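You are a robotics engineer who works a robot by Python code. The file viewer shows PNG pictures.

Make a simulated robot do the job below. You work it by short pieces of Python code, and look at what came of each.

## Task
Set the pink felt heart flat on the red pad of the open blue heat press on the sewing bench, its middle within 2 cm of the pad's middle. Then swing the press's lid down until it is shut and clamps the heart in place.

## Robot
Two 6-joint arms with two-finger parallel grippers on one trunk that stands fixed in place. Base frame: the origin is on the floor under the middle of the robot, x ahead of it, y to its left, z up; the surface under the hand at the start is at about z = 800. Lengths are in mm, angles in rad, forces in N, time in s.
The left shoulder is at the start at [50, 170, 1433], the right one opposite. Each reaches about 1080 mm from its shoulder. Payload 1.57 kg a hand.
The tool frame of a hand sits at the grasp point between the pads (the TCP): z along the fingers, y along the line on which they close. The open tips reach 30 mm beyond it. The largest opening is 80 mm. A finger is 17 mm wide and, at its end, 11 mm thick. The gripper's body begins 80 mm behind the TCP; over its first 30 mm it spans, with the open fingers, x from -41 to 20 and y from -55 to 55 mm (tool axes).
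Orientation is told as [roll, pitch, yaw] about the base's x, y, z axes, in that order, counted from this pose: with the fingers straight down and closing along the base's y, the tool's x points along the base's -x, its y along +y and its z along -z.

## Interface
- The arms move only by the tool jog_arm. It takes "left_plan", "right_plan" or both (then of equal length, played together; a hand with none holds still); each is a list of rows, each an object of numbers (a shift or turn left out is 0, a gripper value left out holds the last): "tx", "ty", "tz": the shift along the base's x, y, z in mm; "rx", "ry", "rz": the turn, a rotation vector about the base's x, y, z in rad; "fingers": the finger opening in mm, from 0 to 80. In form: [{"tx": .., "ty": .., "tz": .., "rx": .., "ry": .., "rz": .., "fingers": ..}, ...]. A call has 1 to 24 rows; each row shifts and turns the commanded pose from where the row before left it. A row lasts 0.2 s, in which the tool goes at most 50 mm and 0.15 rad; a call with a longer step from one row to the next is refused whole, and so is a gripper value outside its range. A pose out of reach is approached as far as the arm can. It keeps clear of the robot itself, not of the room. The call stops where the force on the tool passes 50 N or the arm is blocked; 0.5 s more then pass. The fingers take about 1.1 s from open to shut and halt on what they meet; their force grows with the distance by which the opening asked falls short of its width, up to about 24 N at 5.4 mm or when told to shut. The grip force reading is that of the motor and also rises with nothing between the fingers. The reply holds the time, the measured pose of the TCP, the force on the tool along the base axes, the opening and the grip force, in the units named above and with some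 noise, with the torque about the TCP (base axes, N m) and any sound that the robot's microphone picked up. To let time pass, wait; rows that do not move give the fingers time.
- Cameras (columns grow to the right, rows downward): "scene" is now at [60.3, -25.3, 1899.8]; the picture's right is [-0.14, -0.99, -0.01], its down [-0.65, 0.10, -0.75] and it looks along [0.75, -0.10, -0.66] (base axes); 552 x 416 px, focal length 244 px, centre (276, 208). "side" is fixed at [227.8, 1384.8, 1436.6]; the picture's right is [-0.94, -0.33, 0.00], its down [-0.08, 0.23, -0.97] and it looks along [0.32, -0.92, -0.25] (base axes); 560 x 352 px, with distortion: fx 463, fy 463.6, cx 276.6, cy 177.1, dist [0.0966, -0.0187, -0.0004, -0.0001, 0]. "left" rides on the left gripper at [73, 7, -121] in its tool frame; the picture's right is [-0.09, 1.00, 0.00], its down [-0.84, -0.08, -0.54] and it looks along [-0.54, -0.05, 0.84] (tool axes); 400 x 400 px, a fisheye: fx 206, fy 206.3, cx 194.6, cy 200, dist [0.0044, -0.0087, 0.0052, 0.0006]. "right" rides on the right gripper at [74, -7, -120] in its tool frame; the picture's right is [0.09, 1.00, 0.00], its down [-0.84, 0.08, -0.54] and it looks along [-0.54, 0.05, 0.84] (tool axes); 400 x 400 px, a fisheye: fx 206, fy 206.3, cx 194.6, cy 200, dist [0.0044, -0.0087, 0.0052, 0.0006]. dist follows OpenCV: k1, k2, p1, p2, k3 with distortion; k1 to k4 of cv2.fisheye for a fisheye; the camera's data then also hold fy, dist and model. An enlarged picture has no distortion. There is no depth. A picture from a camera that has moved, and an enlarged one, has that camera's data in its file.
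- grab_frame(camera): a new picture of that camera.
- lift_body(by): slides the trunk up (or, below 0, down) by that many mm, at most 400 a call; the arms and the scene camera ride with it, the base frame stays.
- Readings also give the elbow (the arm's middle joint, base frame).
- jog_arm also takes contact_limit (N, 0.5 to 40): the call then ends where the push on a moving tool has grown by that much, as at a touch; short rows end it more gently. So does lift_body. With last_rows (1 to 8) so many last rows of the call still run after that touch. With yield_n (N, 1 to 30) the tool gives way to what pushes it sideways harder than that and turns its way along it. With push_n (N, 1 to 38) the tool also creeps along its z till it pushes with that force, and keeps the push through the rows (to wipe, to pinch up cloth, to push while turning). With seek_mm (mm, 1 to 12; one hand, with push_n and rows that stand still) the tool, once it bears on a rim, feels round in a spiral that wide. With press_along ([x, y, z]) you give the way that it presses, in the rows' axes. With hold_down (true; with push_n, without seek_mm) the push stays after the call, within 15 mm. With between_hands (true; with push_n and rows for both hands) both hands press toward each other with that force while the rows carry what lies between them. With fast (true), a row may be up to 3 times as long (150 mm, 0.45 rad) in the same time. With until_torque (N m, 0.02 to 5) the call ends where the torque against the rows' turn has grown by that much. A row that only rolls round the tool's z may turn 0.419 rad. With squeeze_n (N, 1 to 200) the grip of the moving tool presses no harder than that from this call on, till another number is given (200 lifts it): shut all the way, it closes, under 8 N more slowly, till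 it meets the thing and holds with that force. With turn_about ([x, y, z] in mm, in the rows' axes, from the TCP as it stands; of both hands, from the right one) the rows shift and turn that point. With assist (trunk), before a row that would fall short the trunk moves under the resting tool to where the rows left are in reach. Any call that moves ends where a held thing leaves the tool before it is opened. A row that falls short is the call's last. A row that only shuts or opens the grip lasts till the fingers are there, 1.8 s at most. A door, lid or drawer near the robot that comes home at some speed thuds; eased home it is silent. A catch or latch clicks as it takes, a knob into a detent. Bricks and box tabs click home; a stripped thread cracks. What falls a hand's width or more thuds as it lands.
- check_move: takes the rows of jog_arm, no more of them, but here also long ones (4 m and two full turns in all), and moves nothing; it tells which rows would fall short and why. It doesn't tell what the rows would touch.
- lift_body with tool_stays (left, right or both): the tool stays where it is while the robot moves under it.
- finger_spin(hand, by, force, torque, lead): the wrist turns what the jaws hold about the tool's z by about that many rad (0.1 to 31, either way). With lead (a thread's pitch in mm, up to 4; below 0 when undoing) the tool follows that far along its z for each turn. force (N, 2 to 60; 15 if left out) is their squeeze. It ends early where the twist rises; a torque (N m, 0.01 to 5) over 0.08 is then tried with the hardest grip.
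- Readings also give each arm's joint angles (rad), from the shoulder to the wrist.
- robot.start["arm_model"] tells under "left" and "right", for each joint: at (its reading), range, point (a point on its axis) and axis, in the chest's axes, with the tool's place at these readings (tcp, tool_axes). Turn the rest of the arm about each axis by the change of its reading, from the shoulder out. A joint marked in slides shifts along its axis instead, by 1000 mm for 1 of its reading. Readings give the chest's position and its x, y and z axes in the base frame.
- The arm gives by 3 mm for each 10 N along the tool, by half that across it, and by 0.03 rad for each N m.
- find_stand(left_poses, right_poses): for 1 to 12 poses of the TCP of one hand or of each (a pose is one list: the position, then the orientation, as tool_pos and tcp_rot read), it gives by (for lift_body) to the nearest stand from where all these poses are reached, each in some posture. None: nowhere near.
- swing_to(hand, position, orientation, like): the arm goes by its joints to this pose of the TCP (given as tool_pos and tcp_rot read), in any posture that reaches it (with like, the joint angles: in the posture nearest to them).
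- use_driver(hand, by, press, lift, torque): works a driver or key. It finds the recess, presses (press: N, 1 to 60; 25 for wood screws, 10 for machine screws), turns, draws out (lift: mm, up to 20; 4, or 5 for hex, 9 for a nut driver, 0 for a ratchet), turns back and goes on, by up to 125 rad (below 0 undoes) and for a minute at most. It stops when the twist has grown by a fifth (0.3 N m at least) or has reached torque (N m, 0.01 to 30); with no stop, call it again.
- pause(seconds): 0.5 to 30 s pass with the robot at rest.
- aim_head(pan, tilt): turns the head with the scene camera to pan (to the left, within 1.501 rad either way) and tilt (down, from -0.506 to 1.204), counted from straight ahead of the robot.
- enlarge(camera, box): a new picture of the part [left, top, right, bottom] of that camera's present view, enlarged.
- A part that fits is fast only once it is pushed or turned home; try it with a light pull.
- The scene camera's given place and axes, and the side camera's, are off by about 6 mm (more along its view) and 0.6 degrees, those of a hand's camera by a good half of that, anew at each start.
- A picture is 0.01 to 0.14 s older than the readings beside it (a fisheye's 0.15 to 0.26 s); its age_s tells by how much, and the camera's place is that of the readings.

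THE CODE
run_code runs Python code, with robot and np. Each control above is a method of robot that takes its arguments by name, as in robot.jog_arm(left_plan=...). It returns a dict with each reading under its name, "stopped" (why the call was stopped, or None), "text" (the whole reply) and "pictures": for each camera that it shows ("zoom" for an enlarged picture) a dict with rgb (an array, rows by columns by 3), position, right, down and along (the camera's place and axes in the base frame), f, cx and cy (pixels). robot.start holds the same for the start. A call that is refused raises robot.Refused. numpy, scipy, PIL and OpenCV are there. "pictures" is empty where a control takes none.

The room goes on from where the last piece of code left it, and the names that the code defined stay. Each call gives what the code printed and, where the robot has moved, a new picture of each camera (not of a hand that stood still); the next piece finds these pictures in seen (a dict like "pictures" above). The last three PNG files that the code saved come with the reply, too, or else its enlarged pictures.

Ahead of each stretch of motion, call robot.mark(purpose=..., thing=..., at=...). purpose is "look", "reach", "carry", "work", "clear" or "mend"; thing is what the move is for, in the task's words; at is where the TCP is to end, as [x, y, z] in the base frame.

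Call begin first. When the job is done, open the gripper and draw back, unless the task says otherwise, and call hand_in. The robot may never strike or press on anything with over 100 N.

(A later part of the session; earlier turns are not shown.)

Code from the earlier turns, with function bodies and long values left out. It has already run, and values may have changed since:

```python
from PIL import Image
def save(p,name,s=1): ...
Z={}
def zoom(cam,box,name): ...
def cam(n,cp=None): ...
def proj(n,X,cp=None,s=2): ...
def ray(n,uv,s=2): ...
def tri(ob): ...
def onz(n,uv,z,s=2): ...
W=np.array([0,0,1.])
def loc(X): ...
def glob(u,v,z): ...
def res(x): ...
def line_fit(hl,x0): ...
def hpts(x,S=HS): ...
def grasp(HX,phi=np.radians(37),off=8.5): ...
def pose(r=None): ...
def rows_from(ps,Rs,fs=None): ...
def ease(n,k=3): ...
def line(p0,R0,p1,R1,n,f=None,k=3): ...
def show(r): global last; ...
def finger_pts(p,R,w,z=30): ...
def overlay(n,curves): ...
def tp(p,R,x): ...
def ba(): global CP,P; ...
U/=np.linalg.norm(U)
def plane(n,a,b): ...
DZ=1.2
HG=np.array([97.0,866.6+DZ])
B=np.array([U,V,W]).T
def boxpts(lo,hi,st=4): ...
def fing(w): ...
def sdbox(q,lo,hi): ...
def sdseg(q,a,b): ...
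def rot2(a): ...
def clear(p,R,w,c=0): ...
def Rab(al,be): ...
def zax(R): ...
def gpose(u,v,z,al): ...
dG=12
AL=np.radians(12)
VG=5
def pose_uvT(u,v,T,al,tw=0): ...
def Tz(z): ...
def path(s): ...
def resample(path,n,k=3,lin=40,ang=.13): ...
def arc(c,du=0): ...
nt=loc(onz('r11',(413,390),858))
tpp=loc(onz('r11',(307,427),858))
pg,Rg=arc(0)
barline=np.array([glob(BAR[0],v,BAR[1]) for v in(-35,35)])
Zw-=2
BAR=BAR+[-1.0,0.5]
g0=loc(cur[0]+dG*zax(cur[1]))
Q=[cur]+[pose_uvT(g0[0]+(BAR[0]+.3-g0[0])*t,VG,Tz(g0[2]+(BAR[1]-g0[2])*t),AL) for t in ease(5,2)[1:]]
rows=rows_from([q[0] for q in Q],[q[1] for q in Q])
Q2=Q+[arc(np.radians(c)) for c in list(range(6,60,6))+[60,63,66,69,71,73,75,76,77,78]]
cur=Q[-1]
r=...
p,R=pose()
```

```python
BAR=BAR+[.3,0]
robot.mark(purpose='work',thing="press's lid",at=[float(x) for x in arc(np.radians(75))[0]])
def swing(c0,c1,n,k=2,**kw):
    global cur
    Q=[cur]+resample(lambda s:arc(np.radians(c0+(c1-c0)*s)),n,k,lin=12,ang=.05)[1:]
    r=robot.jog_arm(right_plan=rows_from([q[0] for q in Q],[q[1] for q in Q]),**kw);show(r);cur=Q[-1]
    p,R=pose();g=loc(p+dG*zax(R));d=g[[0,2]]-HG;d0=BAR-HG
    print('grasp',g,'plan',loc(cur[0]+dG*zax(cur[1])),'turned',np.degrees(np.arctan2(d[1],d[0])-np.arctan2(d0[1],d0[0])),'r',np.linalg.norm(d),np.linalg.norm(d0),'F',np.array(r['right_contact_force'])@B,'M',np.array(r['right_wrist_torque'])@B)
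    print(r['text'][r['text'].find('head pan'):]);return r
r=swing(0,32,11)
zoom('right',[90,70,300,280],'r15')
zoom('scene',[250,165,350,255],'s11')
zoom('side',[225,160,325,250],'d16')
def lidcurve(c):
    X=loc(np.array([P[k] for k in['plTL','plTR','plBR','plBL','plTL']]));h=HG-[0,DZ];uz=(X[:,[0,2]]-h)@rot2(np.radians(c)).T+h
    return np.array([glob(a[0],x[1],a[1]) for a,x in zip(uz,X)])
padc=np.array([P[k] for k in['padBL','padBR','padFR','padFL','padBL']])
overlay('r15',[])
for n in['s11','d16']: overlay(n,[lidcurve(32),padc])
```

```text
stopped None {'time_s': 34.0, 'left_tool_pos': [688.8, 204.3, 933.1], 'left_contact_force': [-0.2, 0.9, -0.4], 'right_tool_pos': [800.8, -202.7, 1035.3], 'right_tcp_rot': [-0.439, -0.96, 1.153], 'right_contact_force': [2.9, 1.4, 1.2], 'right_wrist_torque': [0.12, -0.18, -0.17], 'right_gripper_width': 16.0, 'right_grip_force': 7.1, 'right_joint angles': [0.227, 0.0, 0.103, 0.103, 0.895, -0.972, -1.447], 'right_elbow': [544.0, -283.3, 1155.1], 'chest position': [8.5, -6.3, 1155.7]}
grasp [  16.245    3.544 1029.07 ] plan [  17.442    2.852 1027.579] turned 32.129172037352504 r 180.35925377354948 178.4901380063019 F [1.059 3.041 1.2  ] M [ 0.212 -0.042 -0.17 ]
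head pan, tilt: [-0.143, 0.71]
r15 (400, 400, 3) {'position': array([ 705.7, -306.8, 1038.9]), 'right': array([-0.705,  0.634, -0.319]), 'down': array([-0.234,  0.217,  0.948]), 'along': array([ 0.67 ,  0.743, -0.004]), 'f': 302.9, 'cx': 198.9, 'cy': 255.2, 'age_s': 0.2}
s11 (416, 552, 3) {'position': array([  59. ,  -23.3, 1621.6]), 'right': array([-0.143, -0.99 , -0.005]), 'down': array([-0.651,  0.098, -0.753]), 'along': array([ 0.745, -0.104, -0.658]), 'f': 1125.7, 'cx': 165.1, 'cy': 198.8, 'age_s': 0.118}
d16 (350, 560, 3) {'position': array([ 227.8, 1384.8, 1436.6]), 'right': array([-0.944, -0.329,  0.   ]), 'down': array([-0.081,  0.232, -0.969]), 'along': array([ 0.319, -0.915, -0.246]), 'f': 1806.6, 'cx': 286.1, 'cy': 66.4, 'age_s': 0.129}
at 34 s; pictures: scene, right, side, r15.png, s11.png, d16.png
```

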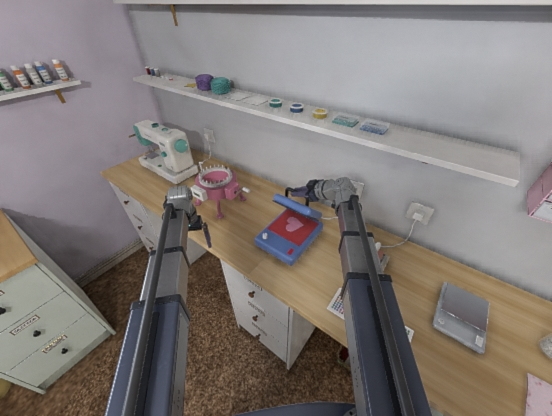

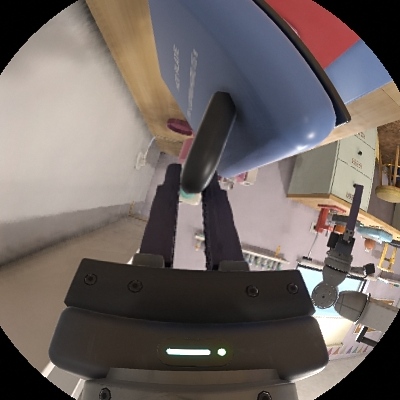

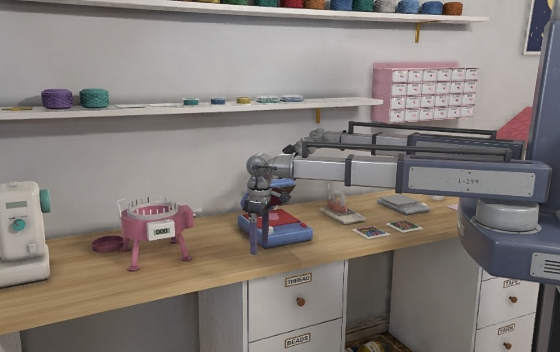

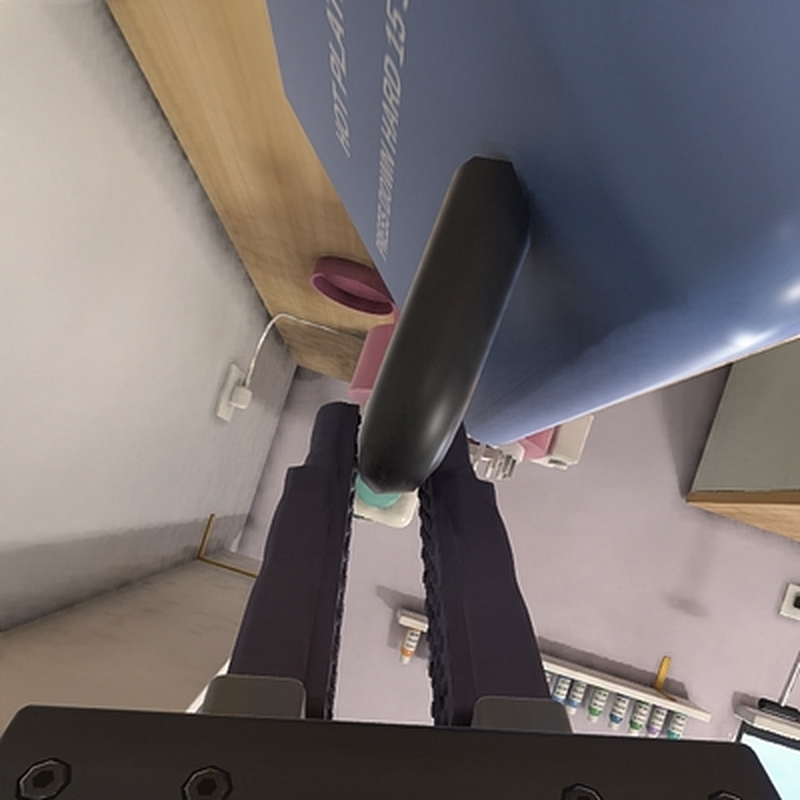

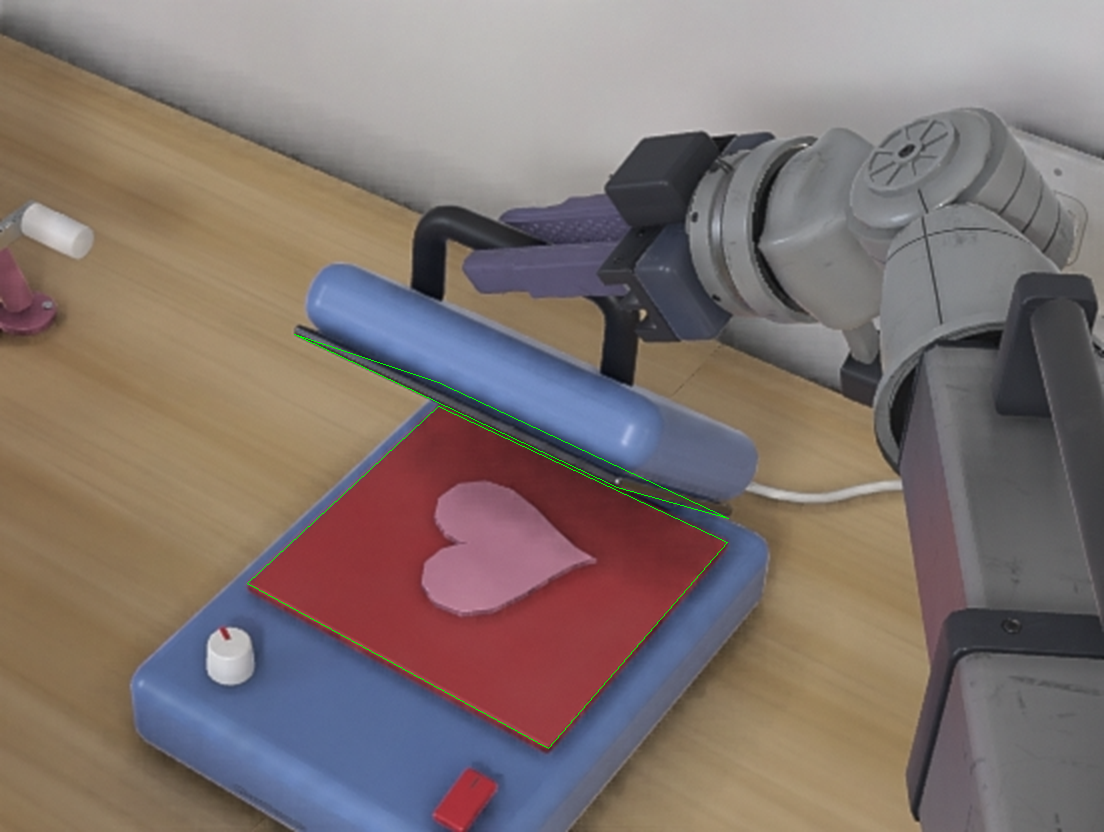

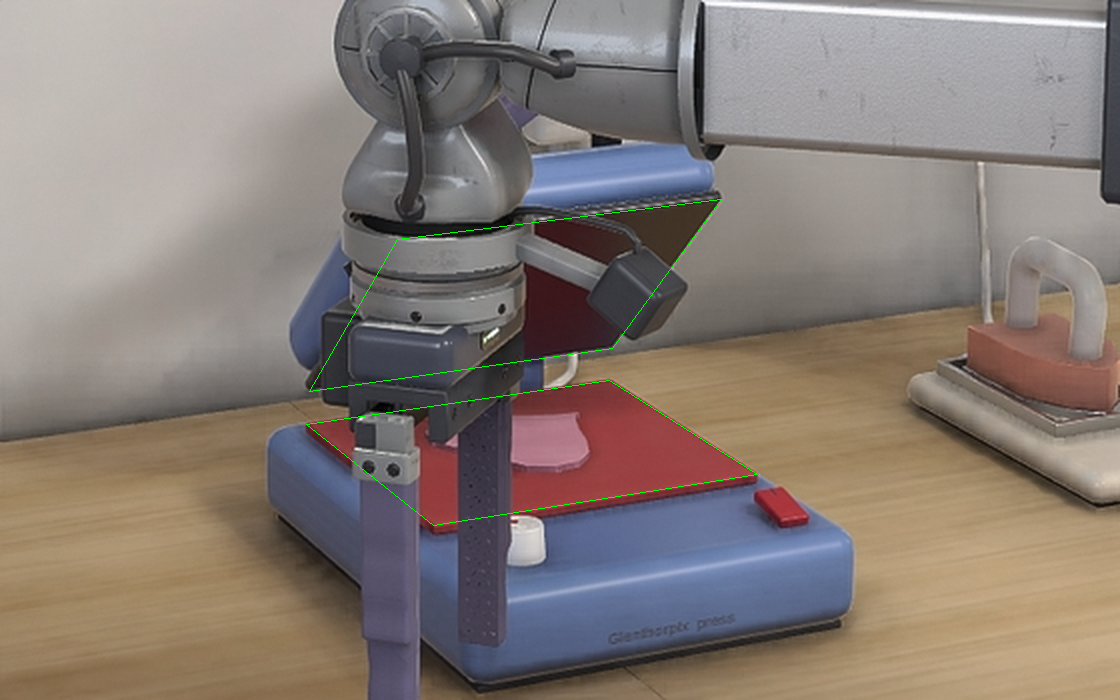

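```python
r=swing(32,66,13)
zoom('right',[90,70,300,280],'r16')
zoom('scene',[245,180,340,265],'s12')
zoom('side',[232,190,318,248],'d17')
overlay('r16',[])
for n in['s12','d17']: overlay(n,[lidcurve(66),padc])
```

```text
stopped None {'time_s': 36.9, 'left_tool_pos': [688.9, 204.3, 932.9], 'left_contact_force': [0.6, 0.5, -0.1], 'right_tool_pos': [747.0, -146.1, 966.7], 'right_tcp_rot': [-0.325, -0.497, 0.944], 'right_contact_force': [2.2, 0.8, 0.4], 'right_wrist_torque': [0.0, -0.03, 0.1], 'right_gripper_width': 15.9, 'right_grip_force': 7.2, 'right_joint angles': [0.016, 0.0, 0.087, 0.087, 0.215, -1.014, -0.941], 'right_elbow': [523.6, -175.9, 1154.5], 'chest position': [8.6, -6.0, 1155.7]}
grasp [-60.453   1.306 956.704] plan [-58.304   0.57  955.774] turned 66.0793676608881 r 180.81839770573322 178.4901380063019 F [0.989 2.122 0.4  ] M [ 0.021 -0.021  0.1  ]
head pan, tilt: [-0.143, 0.71]
r16 (400, 400, 3) {'position': array([ 651.3, -224.9, 1033.6]), 'right': array([-0.723,  0.61 , -0.324]), 'down': array([0.094, 0.552, 0.829]), 'along': array([ 0.685,  0.569, -0.456]), 'f': 302.9, 'cx': 198.9, 'cy': 255.2, 'age_s': 0.211}
s12 (416, 552, 3) {'position': array([  59.2,  -22.9, 1621.6]), 'right': array([-0.143, -0.99 , -0.005]), 'down': array([-0.651,  0.098, -0.753]), 'along': array([ 0.745, -0.104, -0.658]), 'f': 1191.9, 'cx': 195.2, 'cy': 137.0, 'age_s': 0.13}
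d17 (350, 560, 3) {'position': array([ 227.8, 1384.8, 1436.6]), 'right': array([-0.944, -0.329,  0.   ]), 'down': array([-0.081,  0.232, -0.969]), 'along': array([ 0.319, -0.915, -0.246]), 'f': 2805.8, 'cx': 289.5, 'cy': -78.3, 'age_s': 0.14}
at 37 s; pictures: scene, right, side, r16.png, s12.png, d17.png
```

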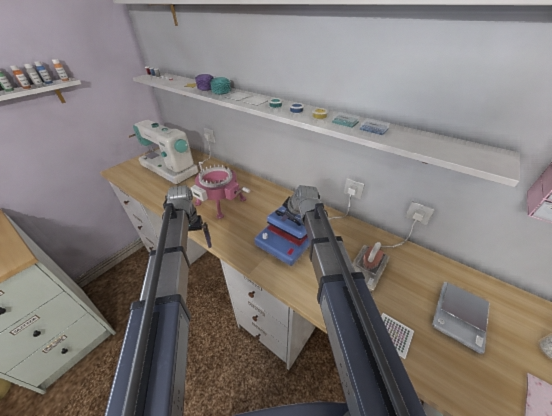

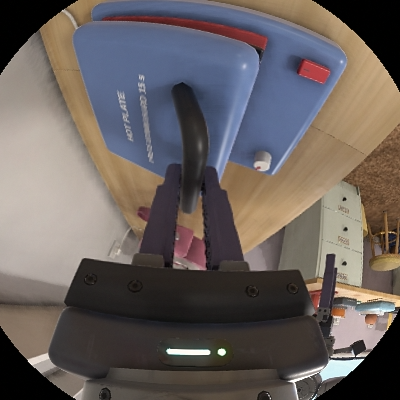

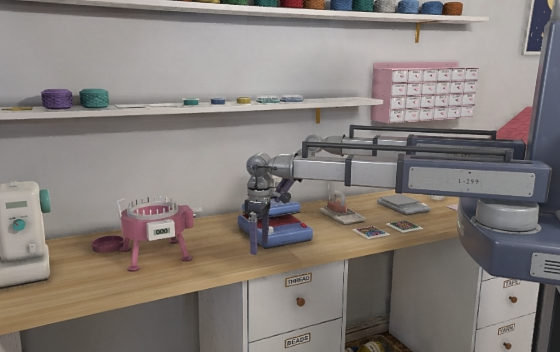

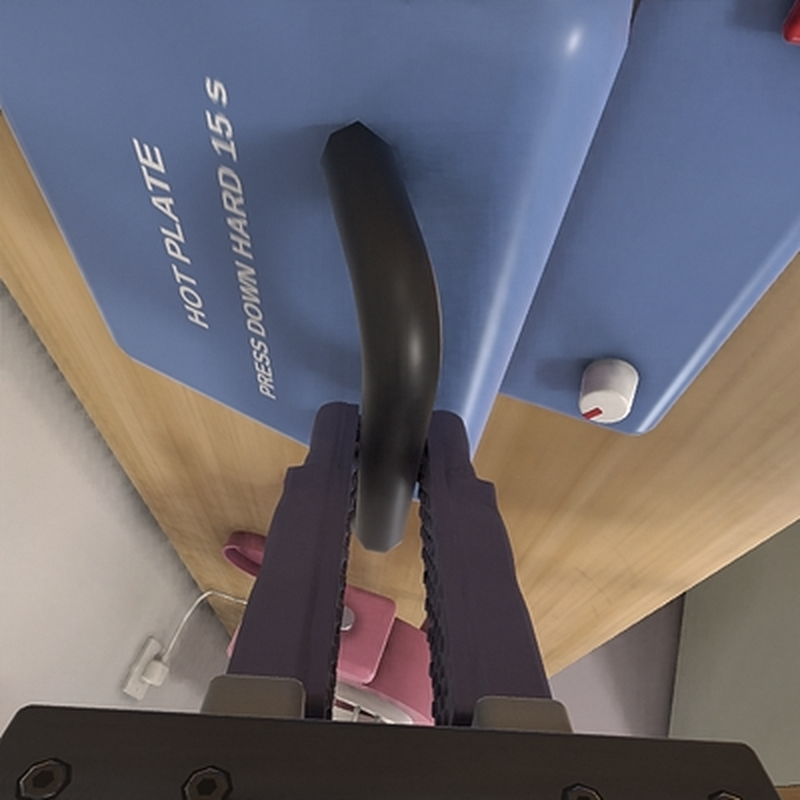

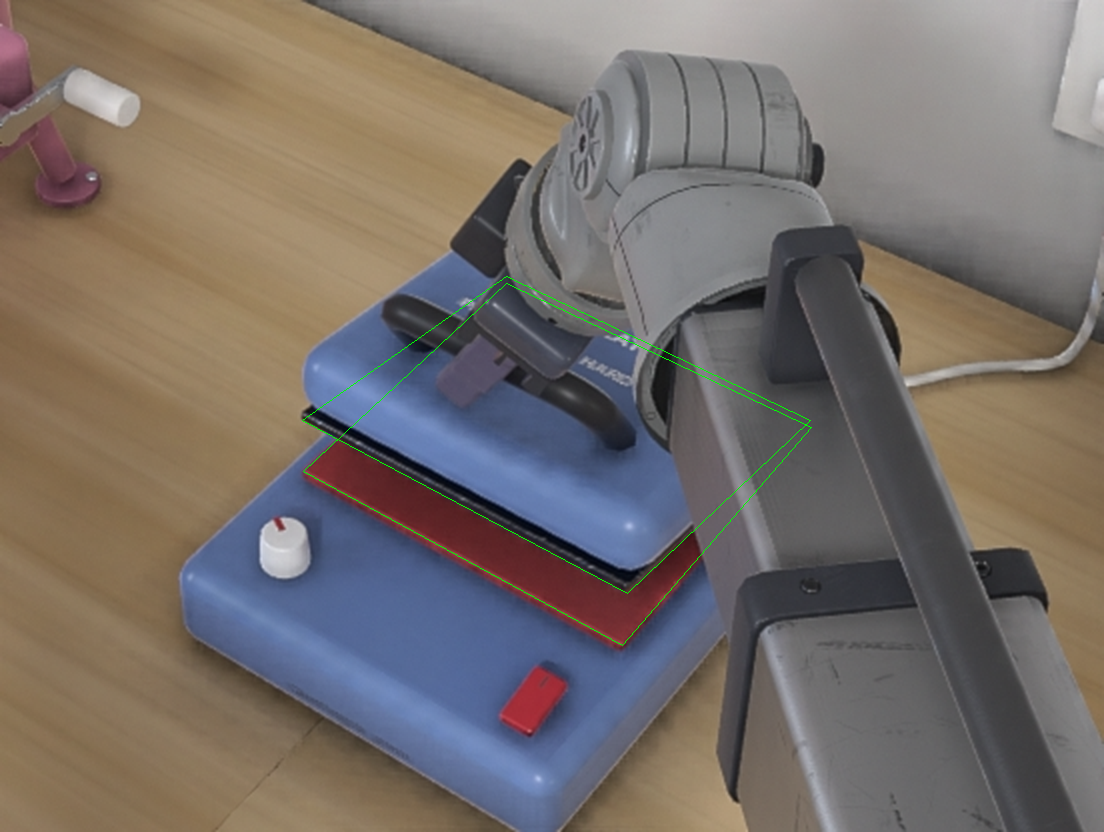

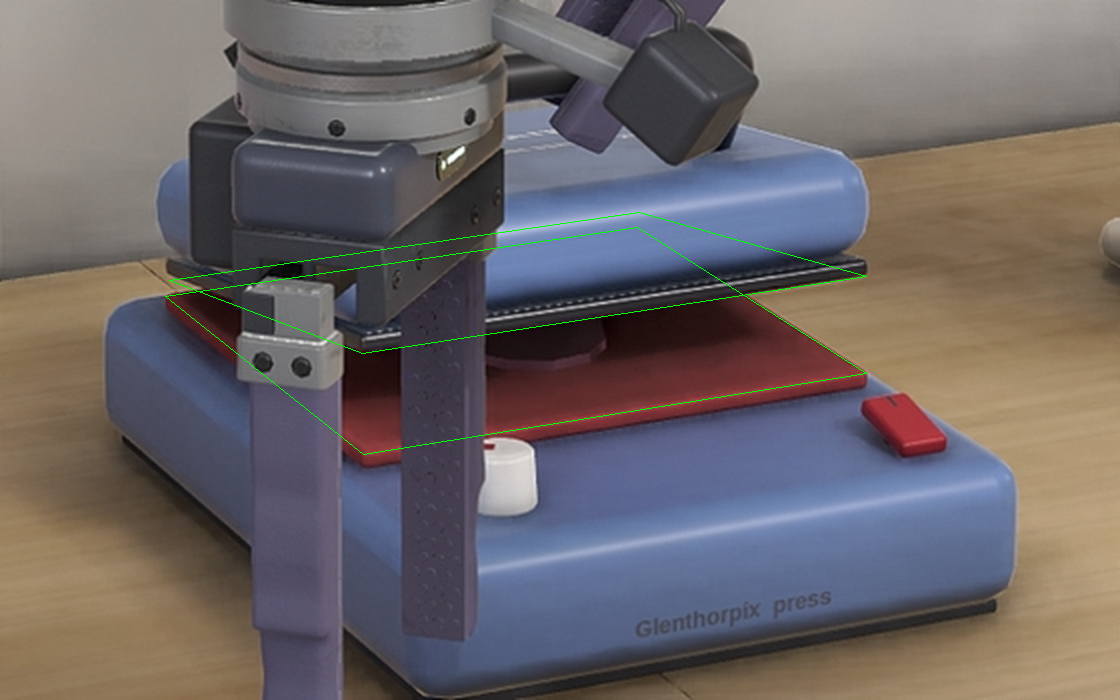

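```python
def endpath(s):
    c=np.radians(66+10.8*s);b=HG+rot2(c)@(BAR-HG);umin=(HG+rot2(np.radians(75))@(BAR-HG))[0]
    return pose_uvT(max(b[0],umin)+1.5*s,.57,Tz(b[1]),np.radians(16.4-3.4*s))
Q=[cur]+resample(endpath,11,3,lin=4,ang=.08)[1:]
rows=rows_from([q[0] for q in Q],[q[1] for q in Q]);print(robot.check_move(right_plan=rows)['text'])
robot.mark(purpose='work',thing="press's lid",at=[float(x) for x in Q[-1][0]])
r=robot.jog_arm(right_plan=rows,contact_limit=35);show(r);cur=Q[-1]
p,R=pose();print(loc(p+dG*zax(R)),loc(cur[0]+dG*zax(cur[1])),np.array(r['right_contact_force'])@B,r['text'][r['text'].find('head pan'):])
zoom('right',[60,0,360,300],'r17')
zoom('scene',[245,195,335,265],'s13')
zoom('side',[232,195,318,248],'d18')
overlay('r17',[]);overlay('d18',[])
overlay('s13',[lidcurve(75.3),padc])
```

```text
every row is in reach
stopped None {'time_s': 39.7, 'left_tool_pos': [689.1, 204.2, 933.5], 'left_contact_force': [0.4, -0.1, -0.3], 'right_tool_pos': [742.5, -138.7, 938.1], 'right_tcp_rot': [-0.227, -0.144, 0.82], 'right_contact_force': [0.2, 0.5, 9.6], 'right_wrist_torque': [-0.03, 0.0, 0.04], 'right_gripper_width': 16.0, 'right_grip_force': 7.5, 'right_joint angles': [-0.08, 0.0, 0.115, 0.115, -0.082, -1.306, -0.714], 'right_elbow': [577.4, -126.0, 1158.1], 'chest position': [6.5, -6.9, 1157.0]}
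[-69.152  -0.837 926.529] [-68.654   0.57  925.115] [-0.212  0.495  9.6  ] head pan, tilt: [-0.143, 0.71]
r17 (400, 400, 3) {'position': array([ 664.4, -188.7, 1046.9]), 'right': array([-0.75 ,  0.618, -0.235]), 'down': array([0.368, 0.687, 0.627]), 'along': array([ 0.549,  0.384, -0.743]), 'f': 93.2, 'cx': 199.8, 'cy': 199.8, 'age_s': 0.189}
s13 (416, 552, 3) {'position': array([  57.8,  -22.9, 1621.6]), 'right': array([-0.143, -0.99 , -0.005]), 'down': array([-0.65 ,  0.098, -0.753]), 'along': array([ 0.746, -0.104, -0.658]), 'f': 1447.3, 'cx': 192.8, 'cy': 77.3, 'age_s': 0.141}
d18 (350, 560, 3) {'position': array([ 227.8, 1384.8, 1436.6]), 'right': array([-0.944, -0.329,  0.   ]), 'down': array([-0.081,  0.232, -0.969]), 'along': array([ 0.319, -0.915, -0.246]), 'f': 3019.2, 'cx': 290.3, 'cy': -113.7, 'age_s': 0.118}
at 40 s; pictures: scene, right, side, r17.png, d18.png, s13.png
```

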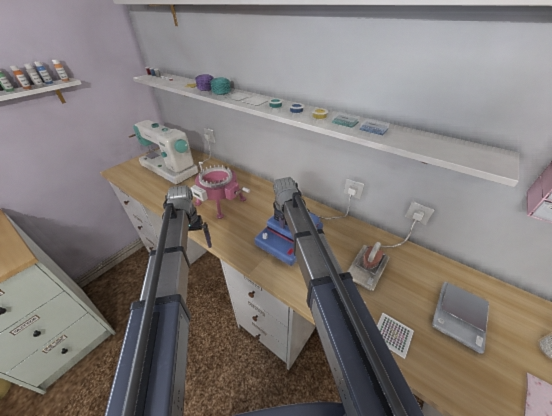

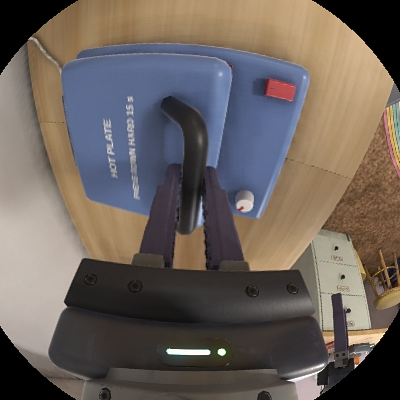

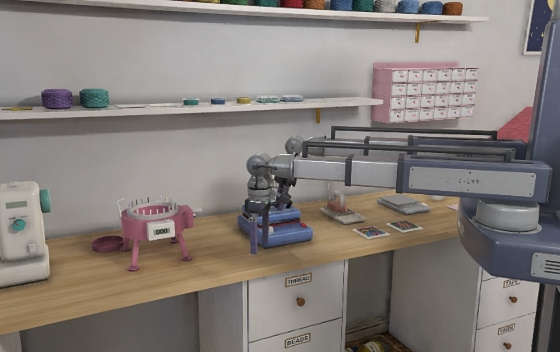

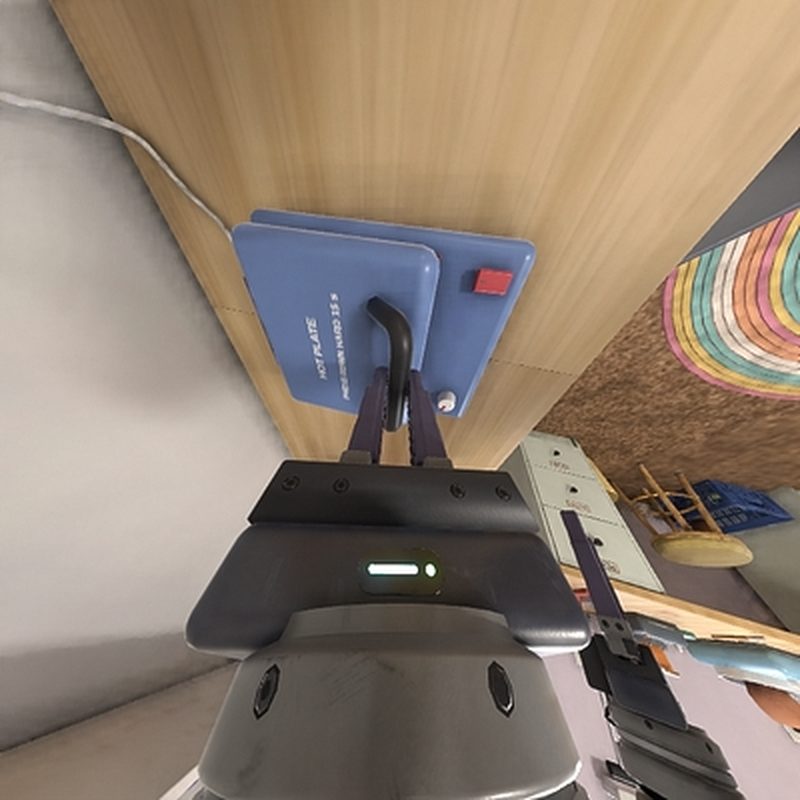

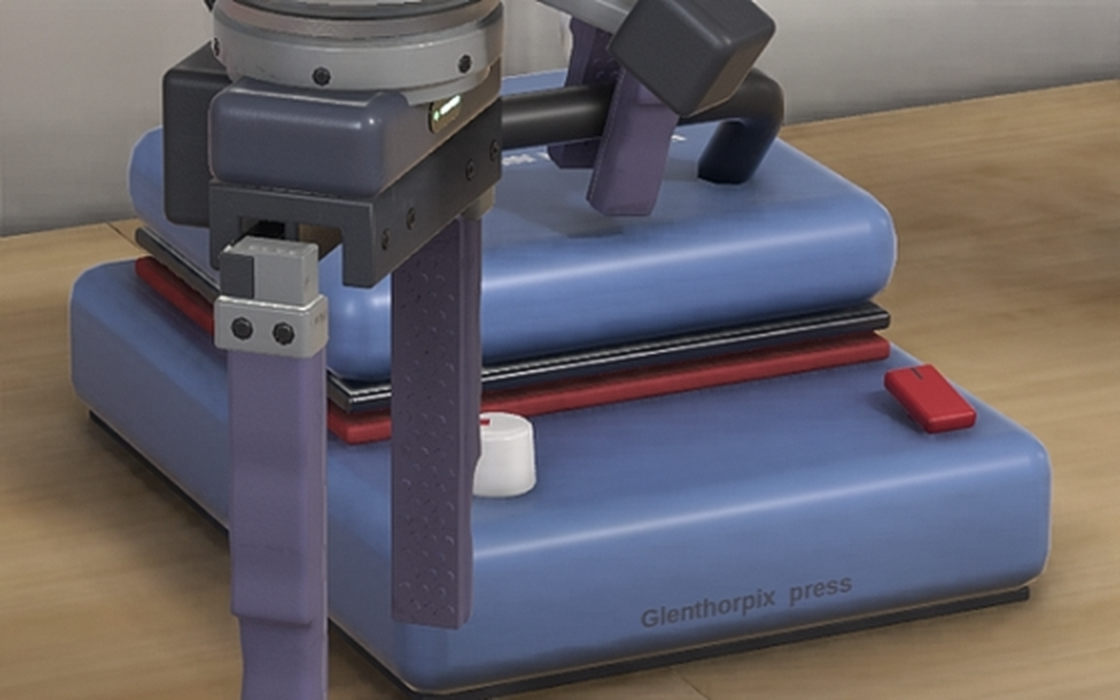

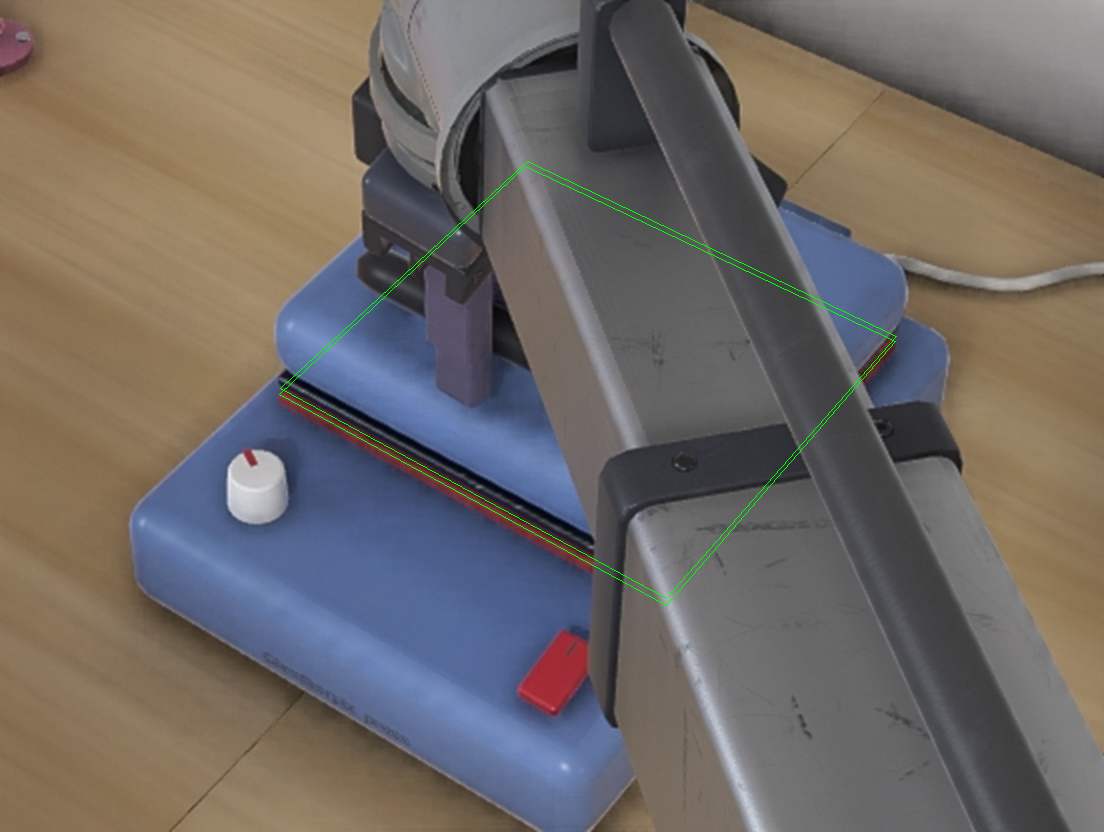

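```python
zoom('side',[285,212,309,227],'d19');zoom('side',[236,206,266,231],'d20')
p,R=pose()
robot.mark(purpose='clear',thing="press's lid",at=[float(x) for x in glob(-150,-40,1010)])
r=robot.jog_arm(right_plan=[dict(fingers=50)],squeeze_n=200);show(r);print(r['text'][r['text'].find('head pan'):])
zoom('side',[285,212,309,227],'d21');zoom('side',[236,206,266,231],'d22')
Image.fromarray(np.vstack([np.hstack([Z['d20']['rgb'],Z['d19']['rgb']]),np.hstack([Z['d22']['rgb'],Z['d21']['rgb']])])).save('cmp.png')
```

```text
d19 (350, 560, 3) {'position': array([ 227.8, 1384.8, 1436.6]), 'right': array([-0.944, -0.329,  0.   ]), 'down': array([-0.081,  0.232, -0.969]), 'along': array([ 0.319, -0.915, -0.246]), 'f': 7397.1, 'cx': -45.3, 'cy': -500.9, 'age_s': 0.118}
d20 (350, 560, 3) {'position': array([ 227.8, 1384.8, 1436.6]), 'right': array([-0.944, -0.329,  0.   ]), 'down': array([-0.081,  0.232, -0.969]), 'along': array([ 0.319, -0.915, -0.246]), 'f': 6499.0, 'cx': 638.8, 'cy': -404.9, 'age_s': 0.118}
stopped None {'time_s': 41.2, 'left_tool_pos': [688.8, 204.4, 932.1], 'left_contact_force': [0.5, 0.7, -0.4], 'right_tool_pos': [742.9, -138.2, 937.9], 'right_tcp_rot': [-0.225, -0.144, 0.82], 'right_contact_force': [0.1, 0.0, -0.3], 'right_mean force': [-0.19, -0.12, 2.59], 'right_wrist_torque': [0.05, 0.0, 0.0], 'right_gripper_width': 49.8, 'right_grip_force': 0.0, 'right_joint angles': [-0.08, 0.0, 0.115, 0.115, -0.08, -1.306, -0.714], 'right_elbow': [577.4, -126.0, 1158.1], 'chest position': [8.4, -7.3, 1154.9]}
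head pan, tilt: [-0.143, 0.71]
d21 (350, 560, 3) {'position': array([ 227.8, 1384.8, 1436.6]), 'right': array([-0.944, -0.329,  0.   ]), 'down': array([-0.081,  0.232, -0.969]), 'along': array([ 0.319, -0.915, -0.246]), 'f': 7397.1, 'cx': -45.3, 'cy': -500.9, 'age_s': 0.136}
d22 (350, 560, 3) {'position': array([ 227.8, 1384.8, 1436.6]), 'right': array([-0.944, -0.329,  0.   ]), 'down': array([-0.081,  0.232, -0.969]), 'along': array([ 0.319, -0.915, -0.246]), 'f': 6499.0, 'cx': 638.8, 'cy': -404.9, 'age_s': 0.136}
at 41 s; pictures: scene, right, side, d21.png, d22.png, cmp.png
```

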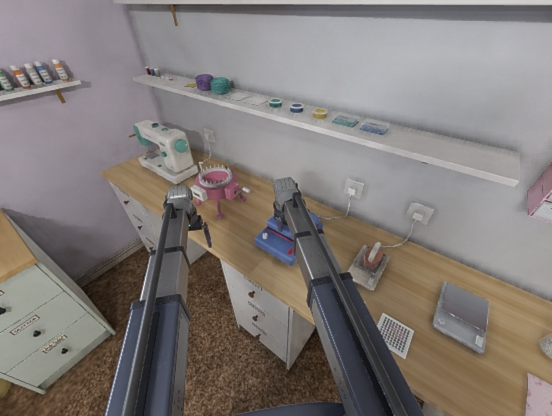

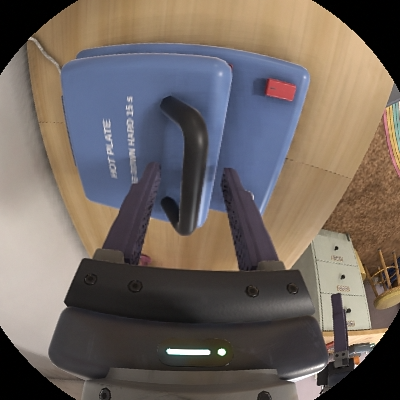

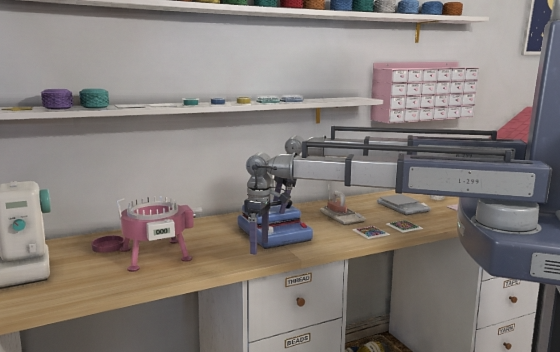

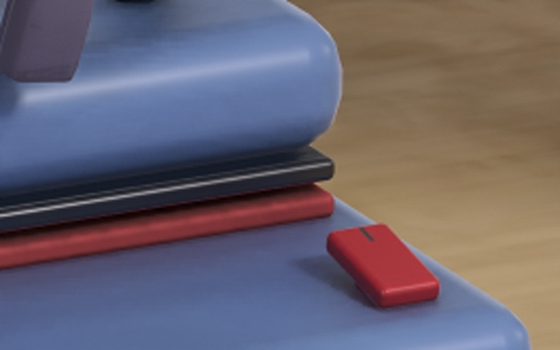

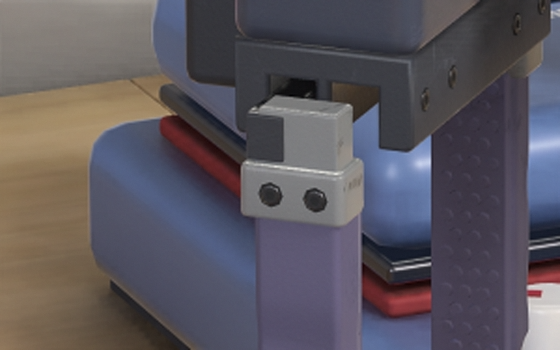

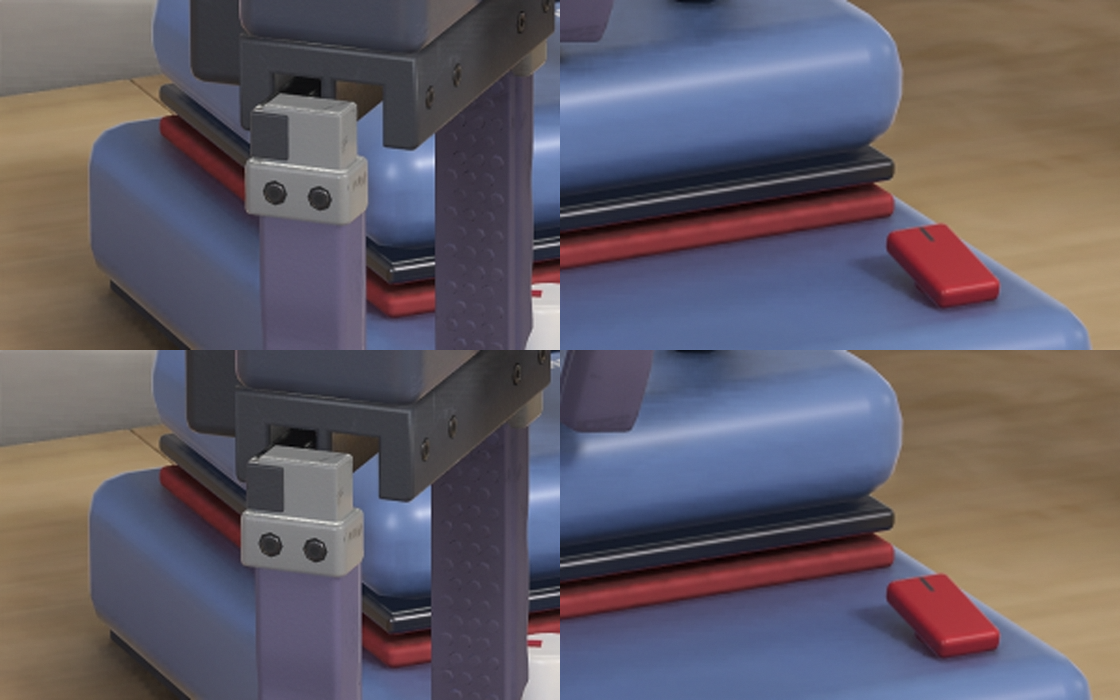

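```python
p,R=pose()
robot.mark(purpose='clear',thing="press's lid",at=[float(p[0]),float(p[1]),float(p[2]+170)])
r=robot.lift_body(by=170);show(r);print(r['text'][r['text'].find('head pan'):])
zoom('side',[232,195,318,250],'d23');overlay('d23',[])
zoom('left',[0,105,120,260],'l5');overlay('l5',[])
zoom('scene',[190,170,345,290],'s14');overlay('s14',[])
```

```text
stopped None {'time_s': 43.7, 'left_tool_pos': [688.4, 203.4, 1102.5], 'left_contact_force': [0.2, 0.5, 0.8], 'right_tool_pos': [743.7, -138.1, 1107.8], 'right_tcp_rot': [-0.225, -0.144, 0.82], 'right_contact_force': [-0.1, 0.4, -0.4], 'right_wrist_torque': [0.0, 0.0, -0.02], 'right_gripper_width': 49.8, 'right_grip_force': 0.0, 'right_joint angles': [-0.082, 0.0, 0.115, 0.115, -0.08, -1.306, -0.712], 'right_elbow': [577.7, -125.4, 1322.1], 'chest position': [9.6, -7.3, 1324.6]}
head pan, tilt: [-0.143, 0.71]
d23 (350, 560, 3) {'position': array([ 227.8, 1384.8, 1436.6]), 'right': array([-0.944, -0.329,  0.   ]), 'down': array([-0.081,  0.232, -0.969]), 'along': array([ 0.319, -0.915, -0.246]), 'f': 2956.7, 'cx': 290.1, 'cy': -114.1, 'age_s': 0.124}
l5 (400, 400, 3) {'position': array([ 615.7,  210.4, 1223.2]), 'right': array([0.091, 0.996, 0.002]), 'down': array([ 0.837, -0.078,  0.541]), 'along': array([ 0.539, -0.048, -0.841]), 'f': 331.5, 'cx': 521.6, 'cy': 252.1, 'age_s': 0.22}
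s14 (416, 552, 3) {'position': array([  60.2,  -24.1, 1791.3]), 'right': array([-0.143, -0.99 , -0.005]), 'down': array([-0.651,  0.098, -0.753]), 'along': array([ 0.745, -0.104, -0.658]), 'f': 844.3, 'cx': 305.5, 'cy': 131.7, 'age_s': 0.114}
at 44 s; pictures: scene, right, left, side, d23.png, l5.png, s14.png
```

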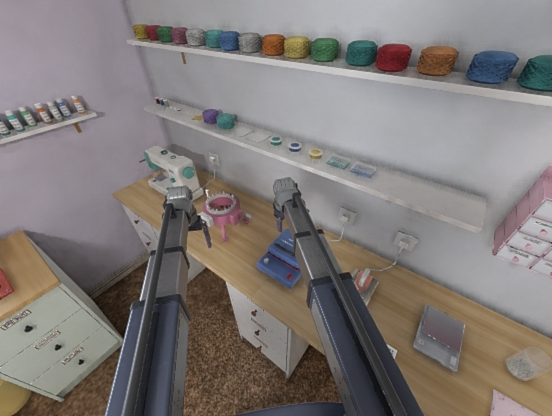

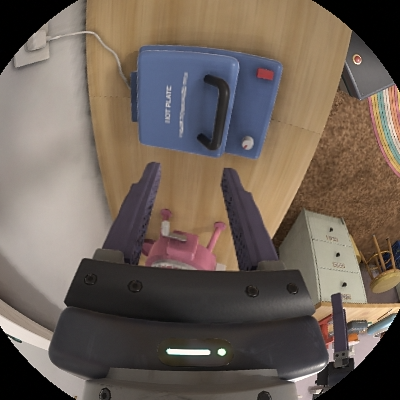

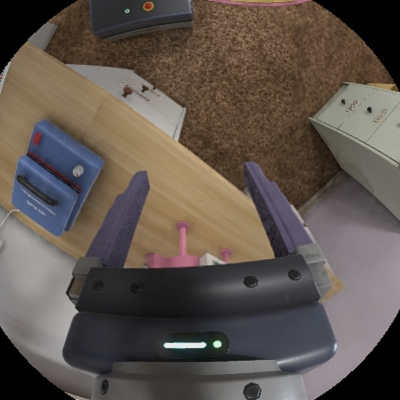

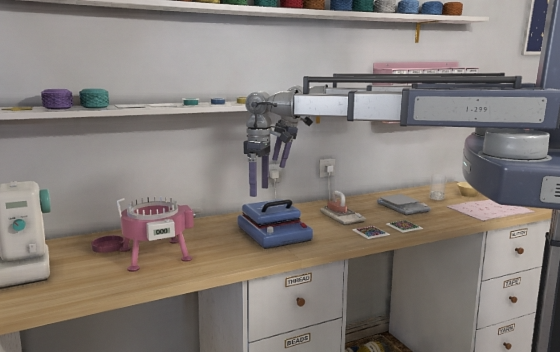

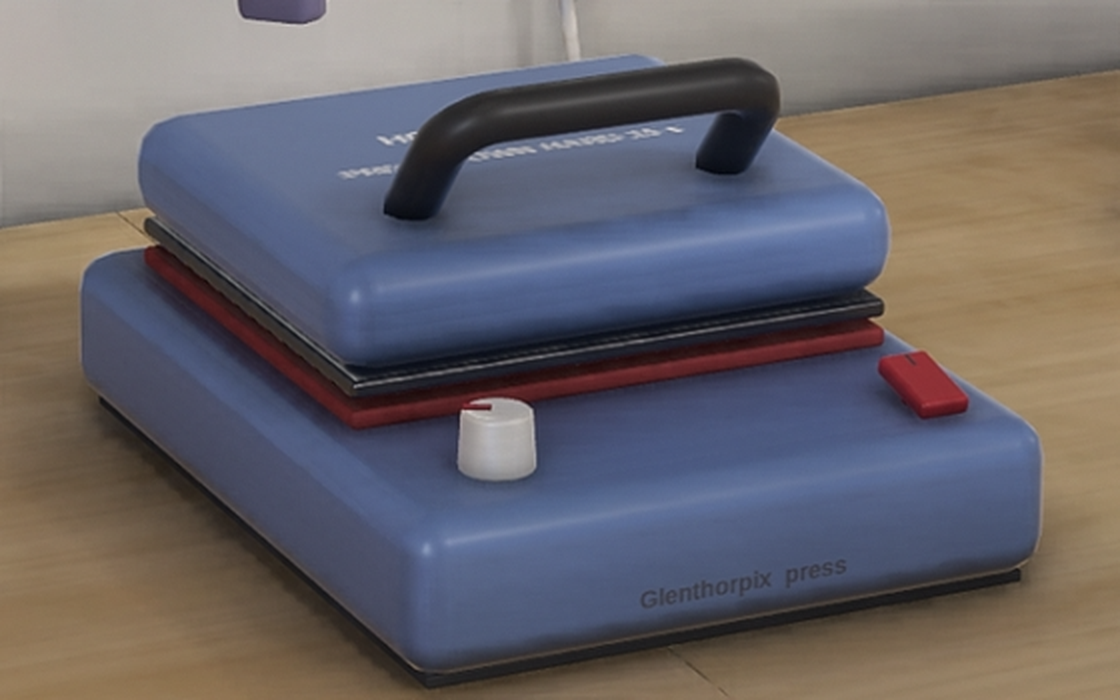

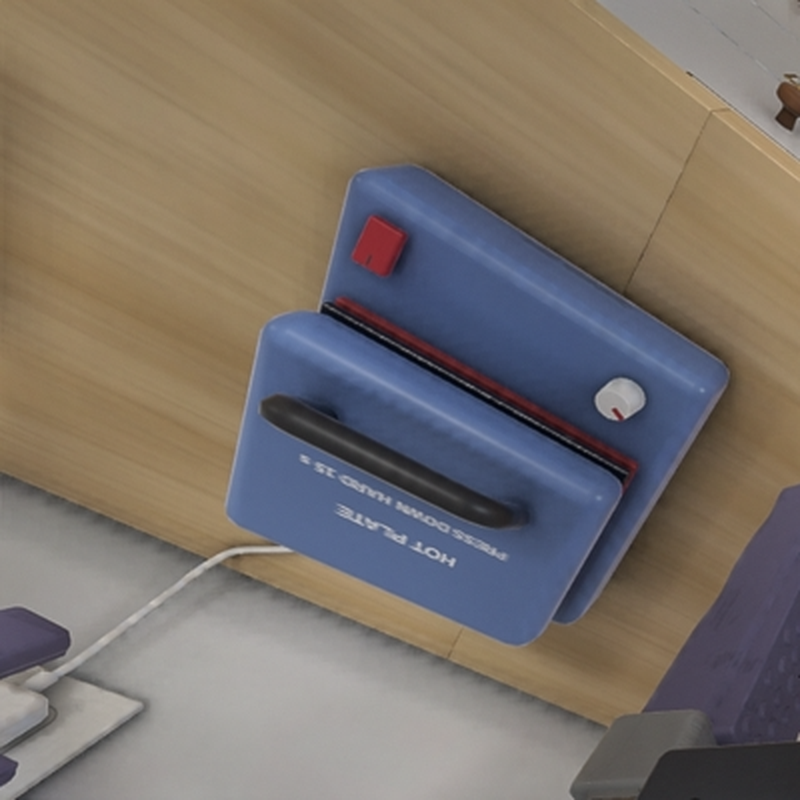

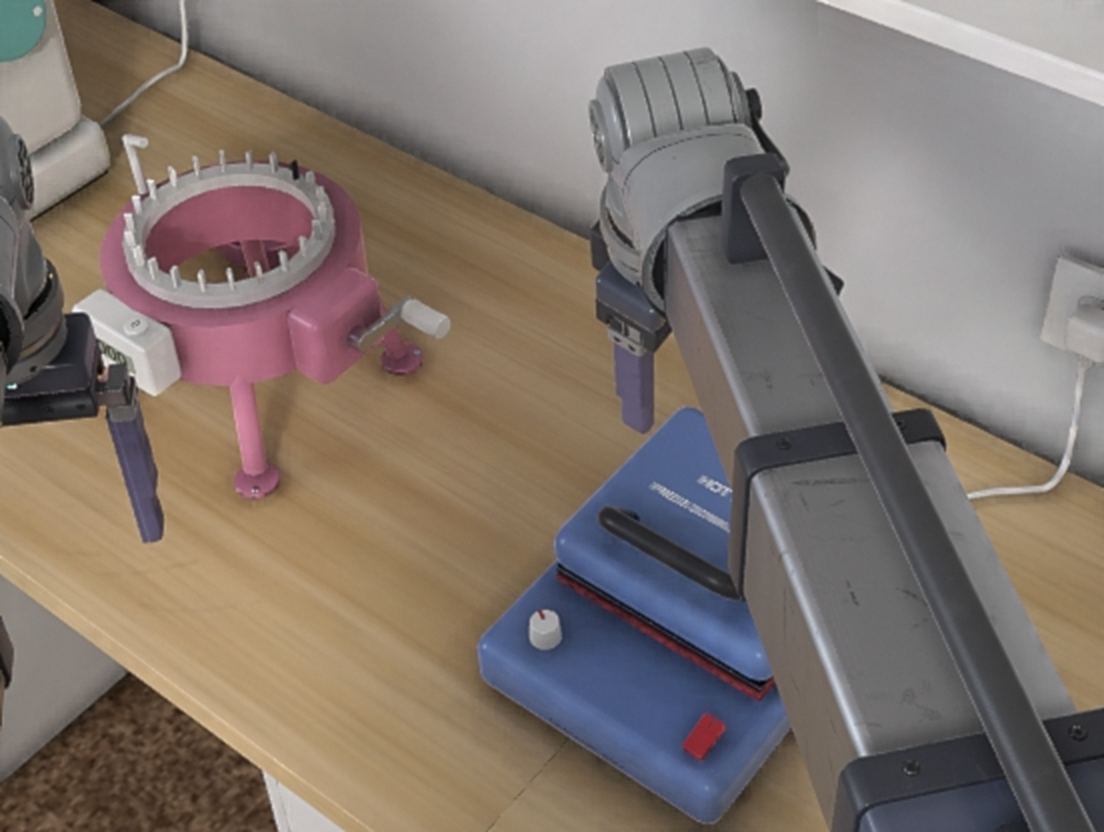

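Request:
hand_in()

```text
Handed in.
```

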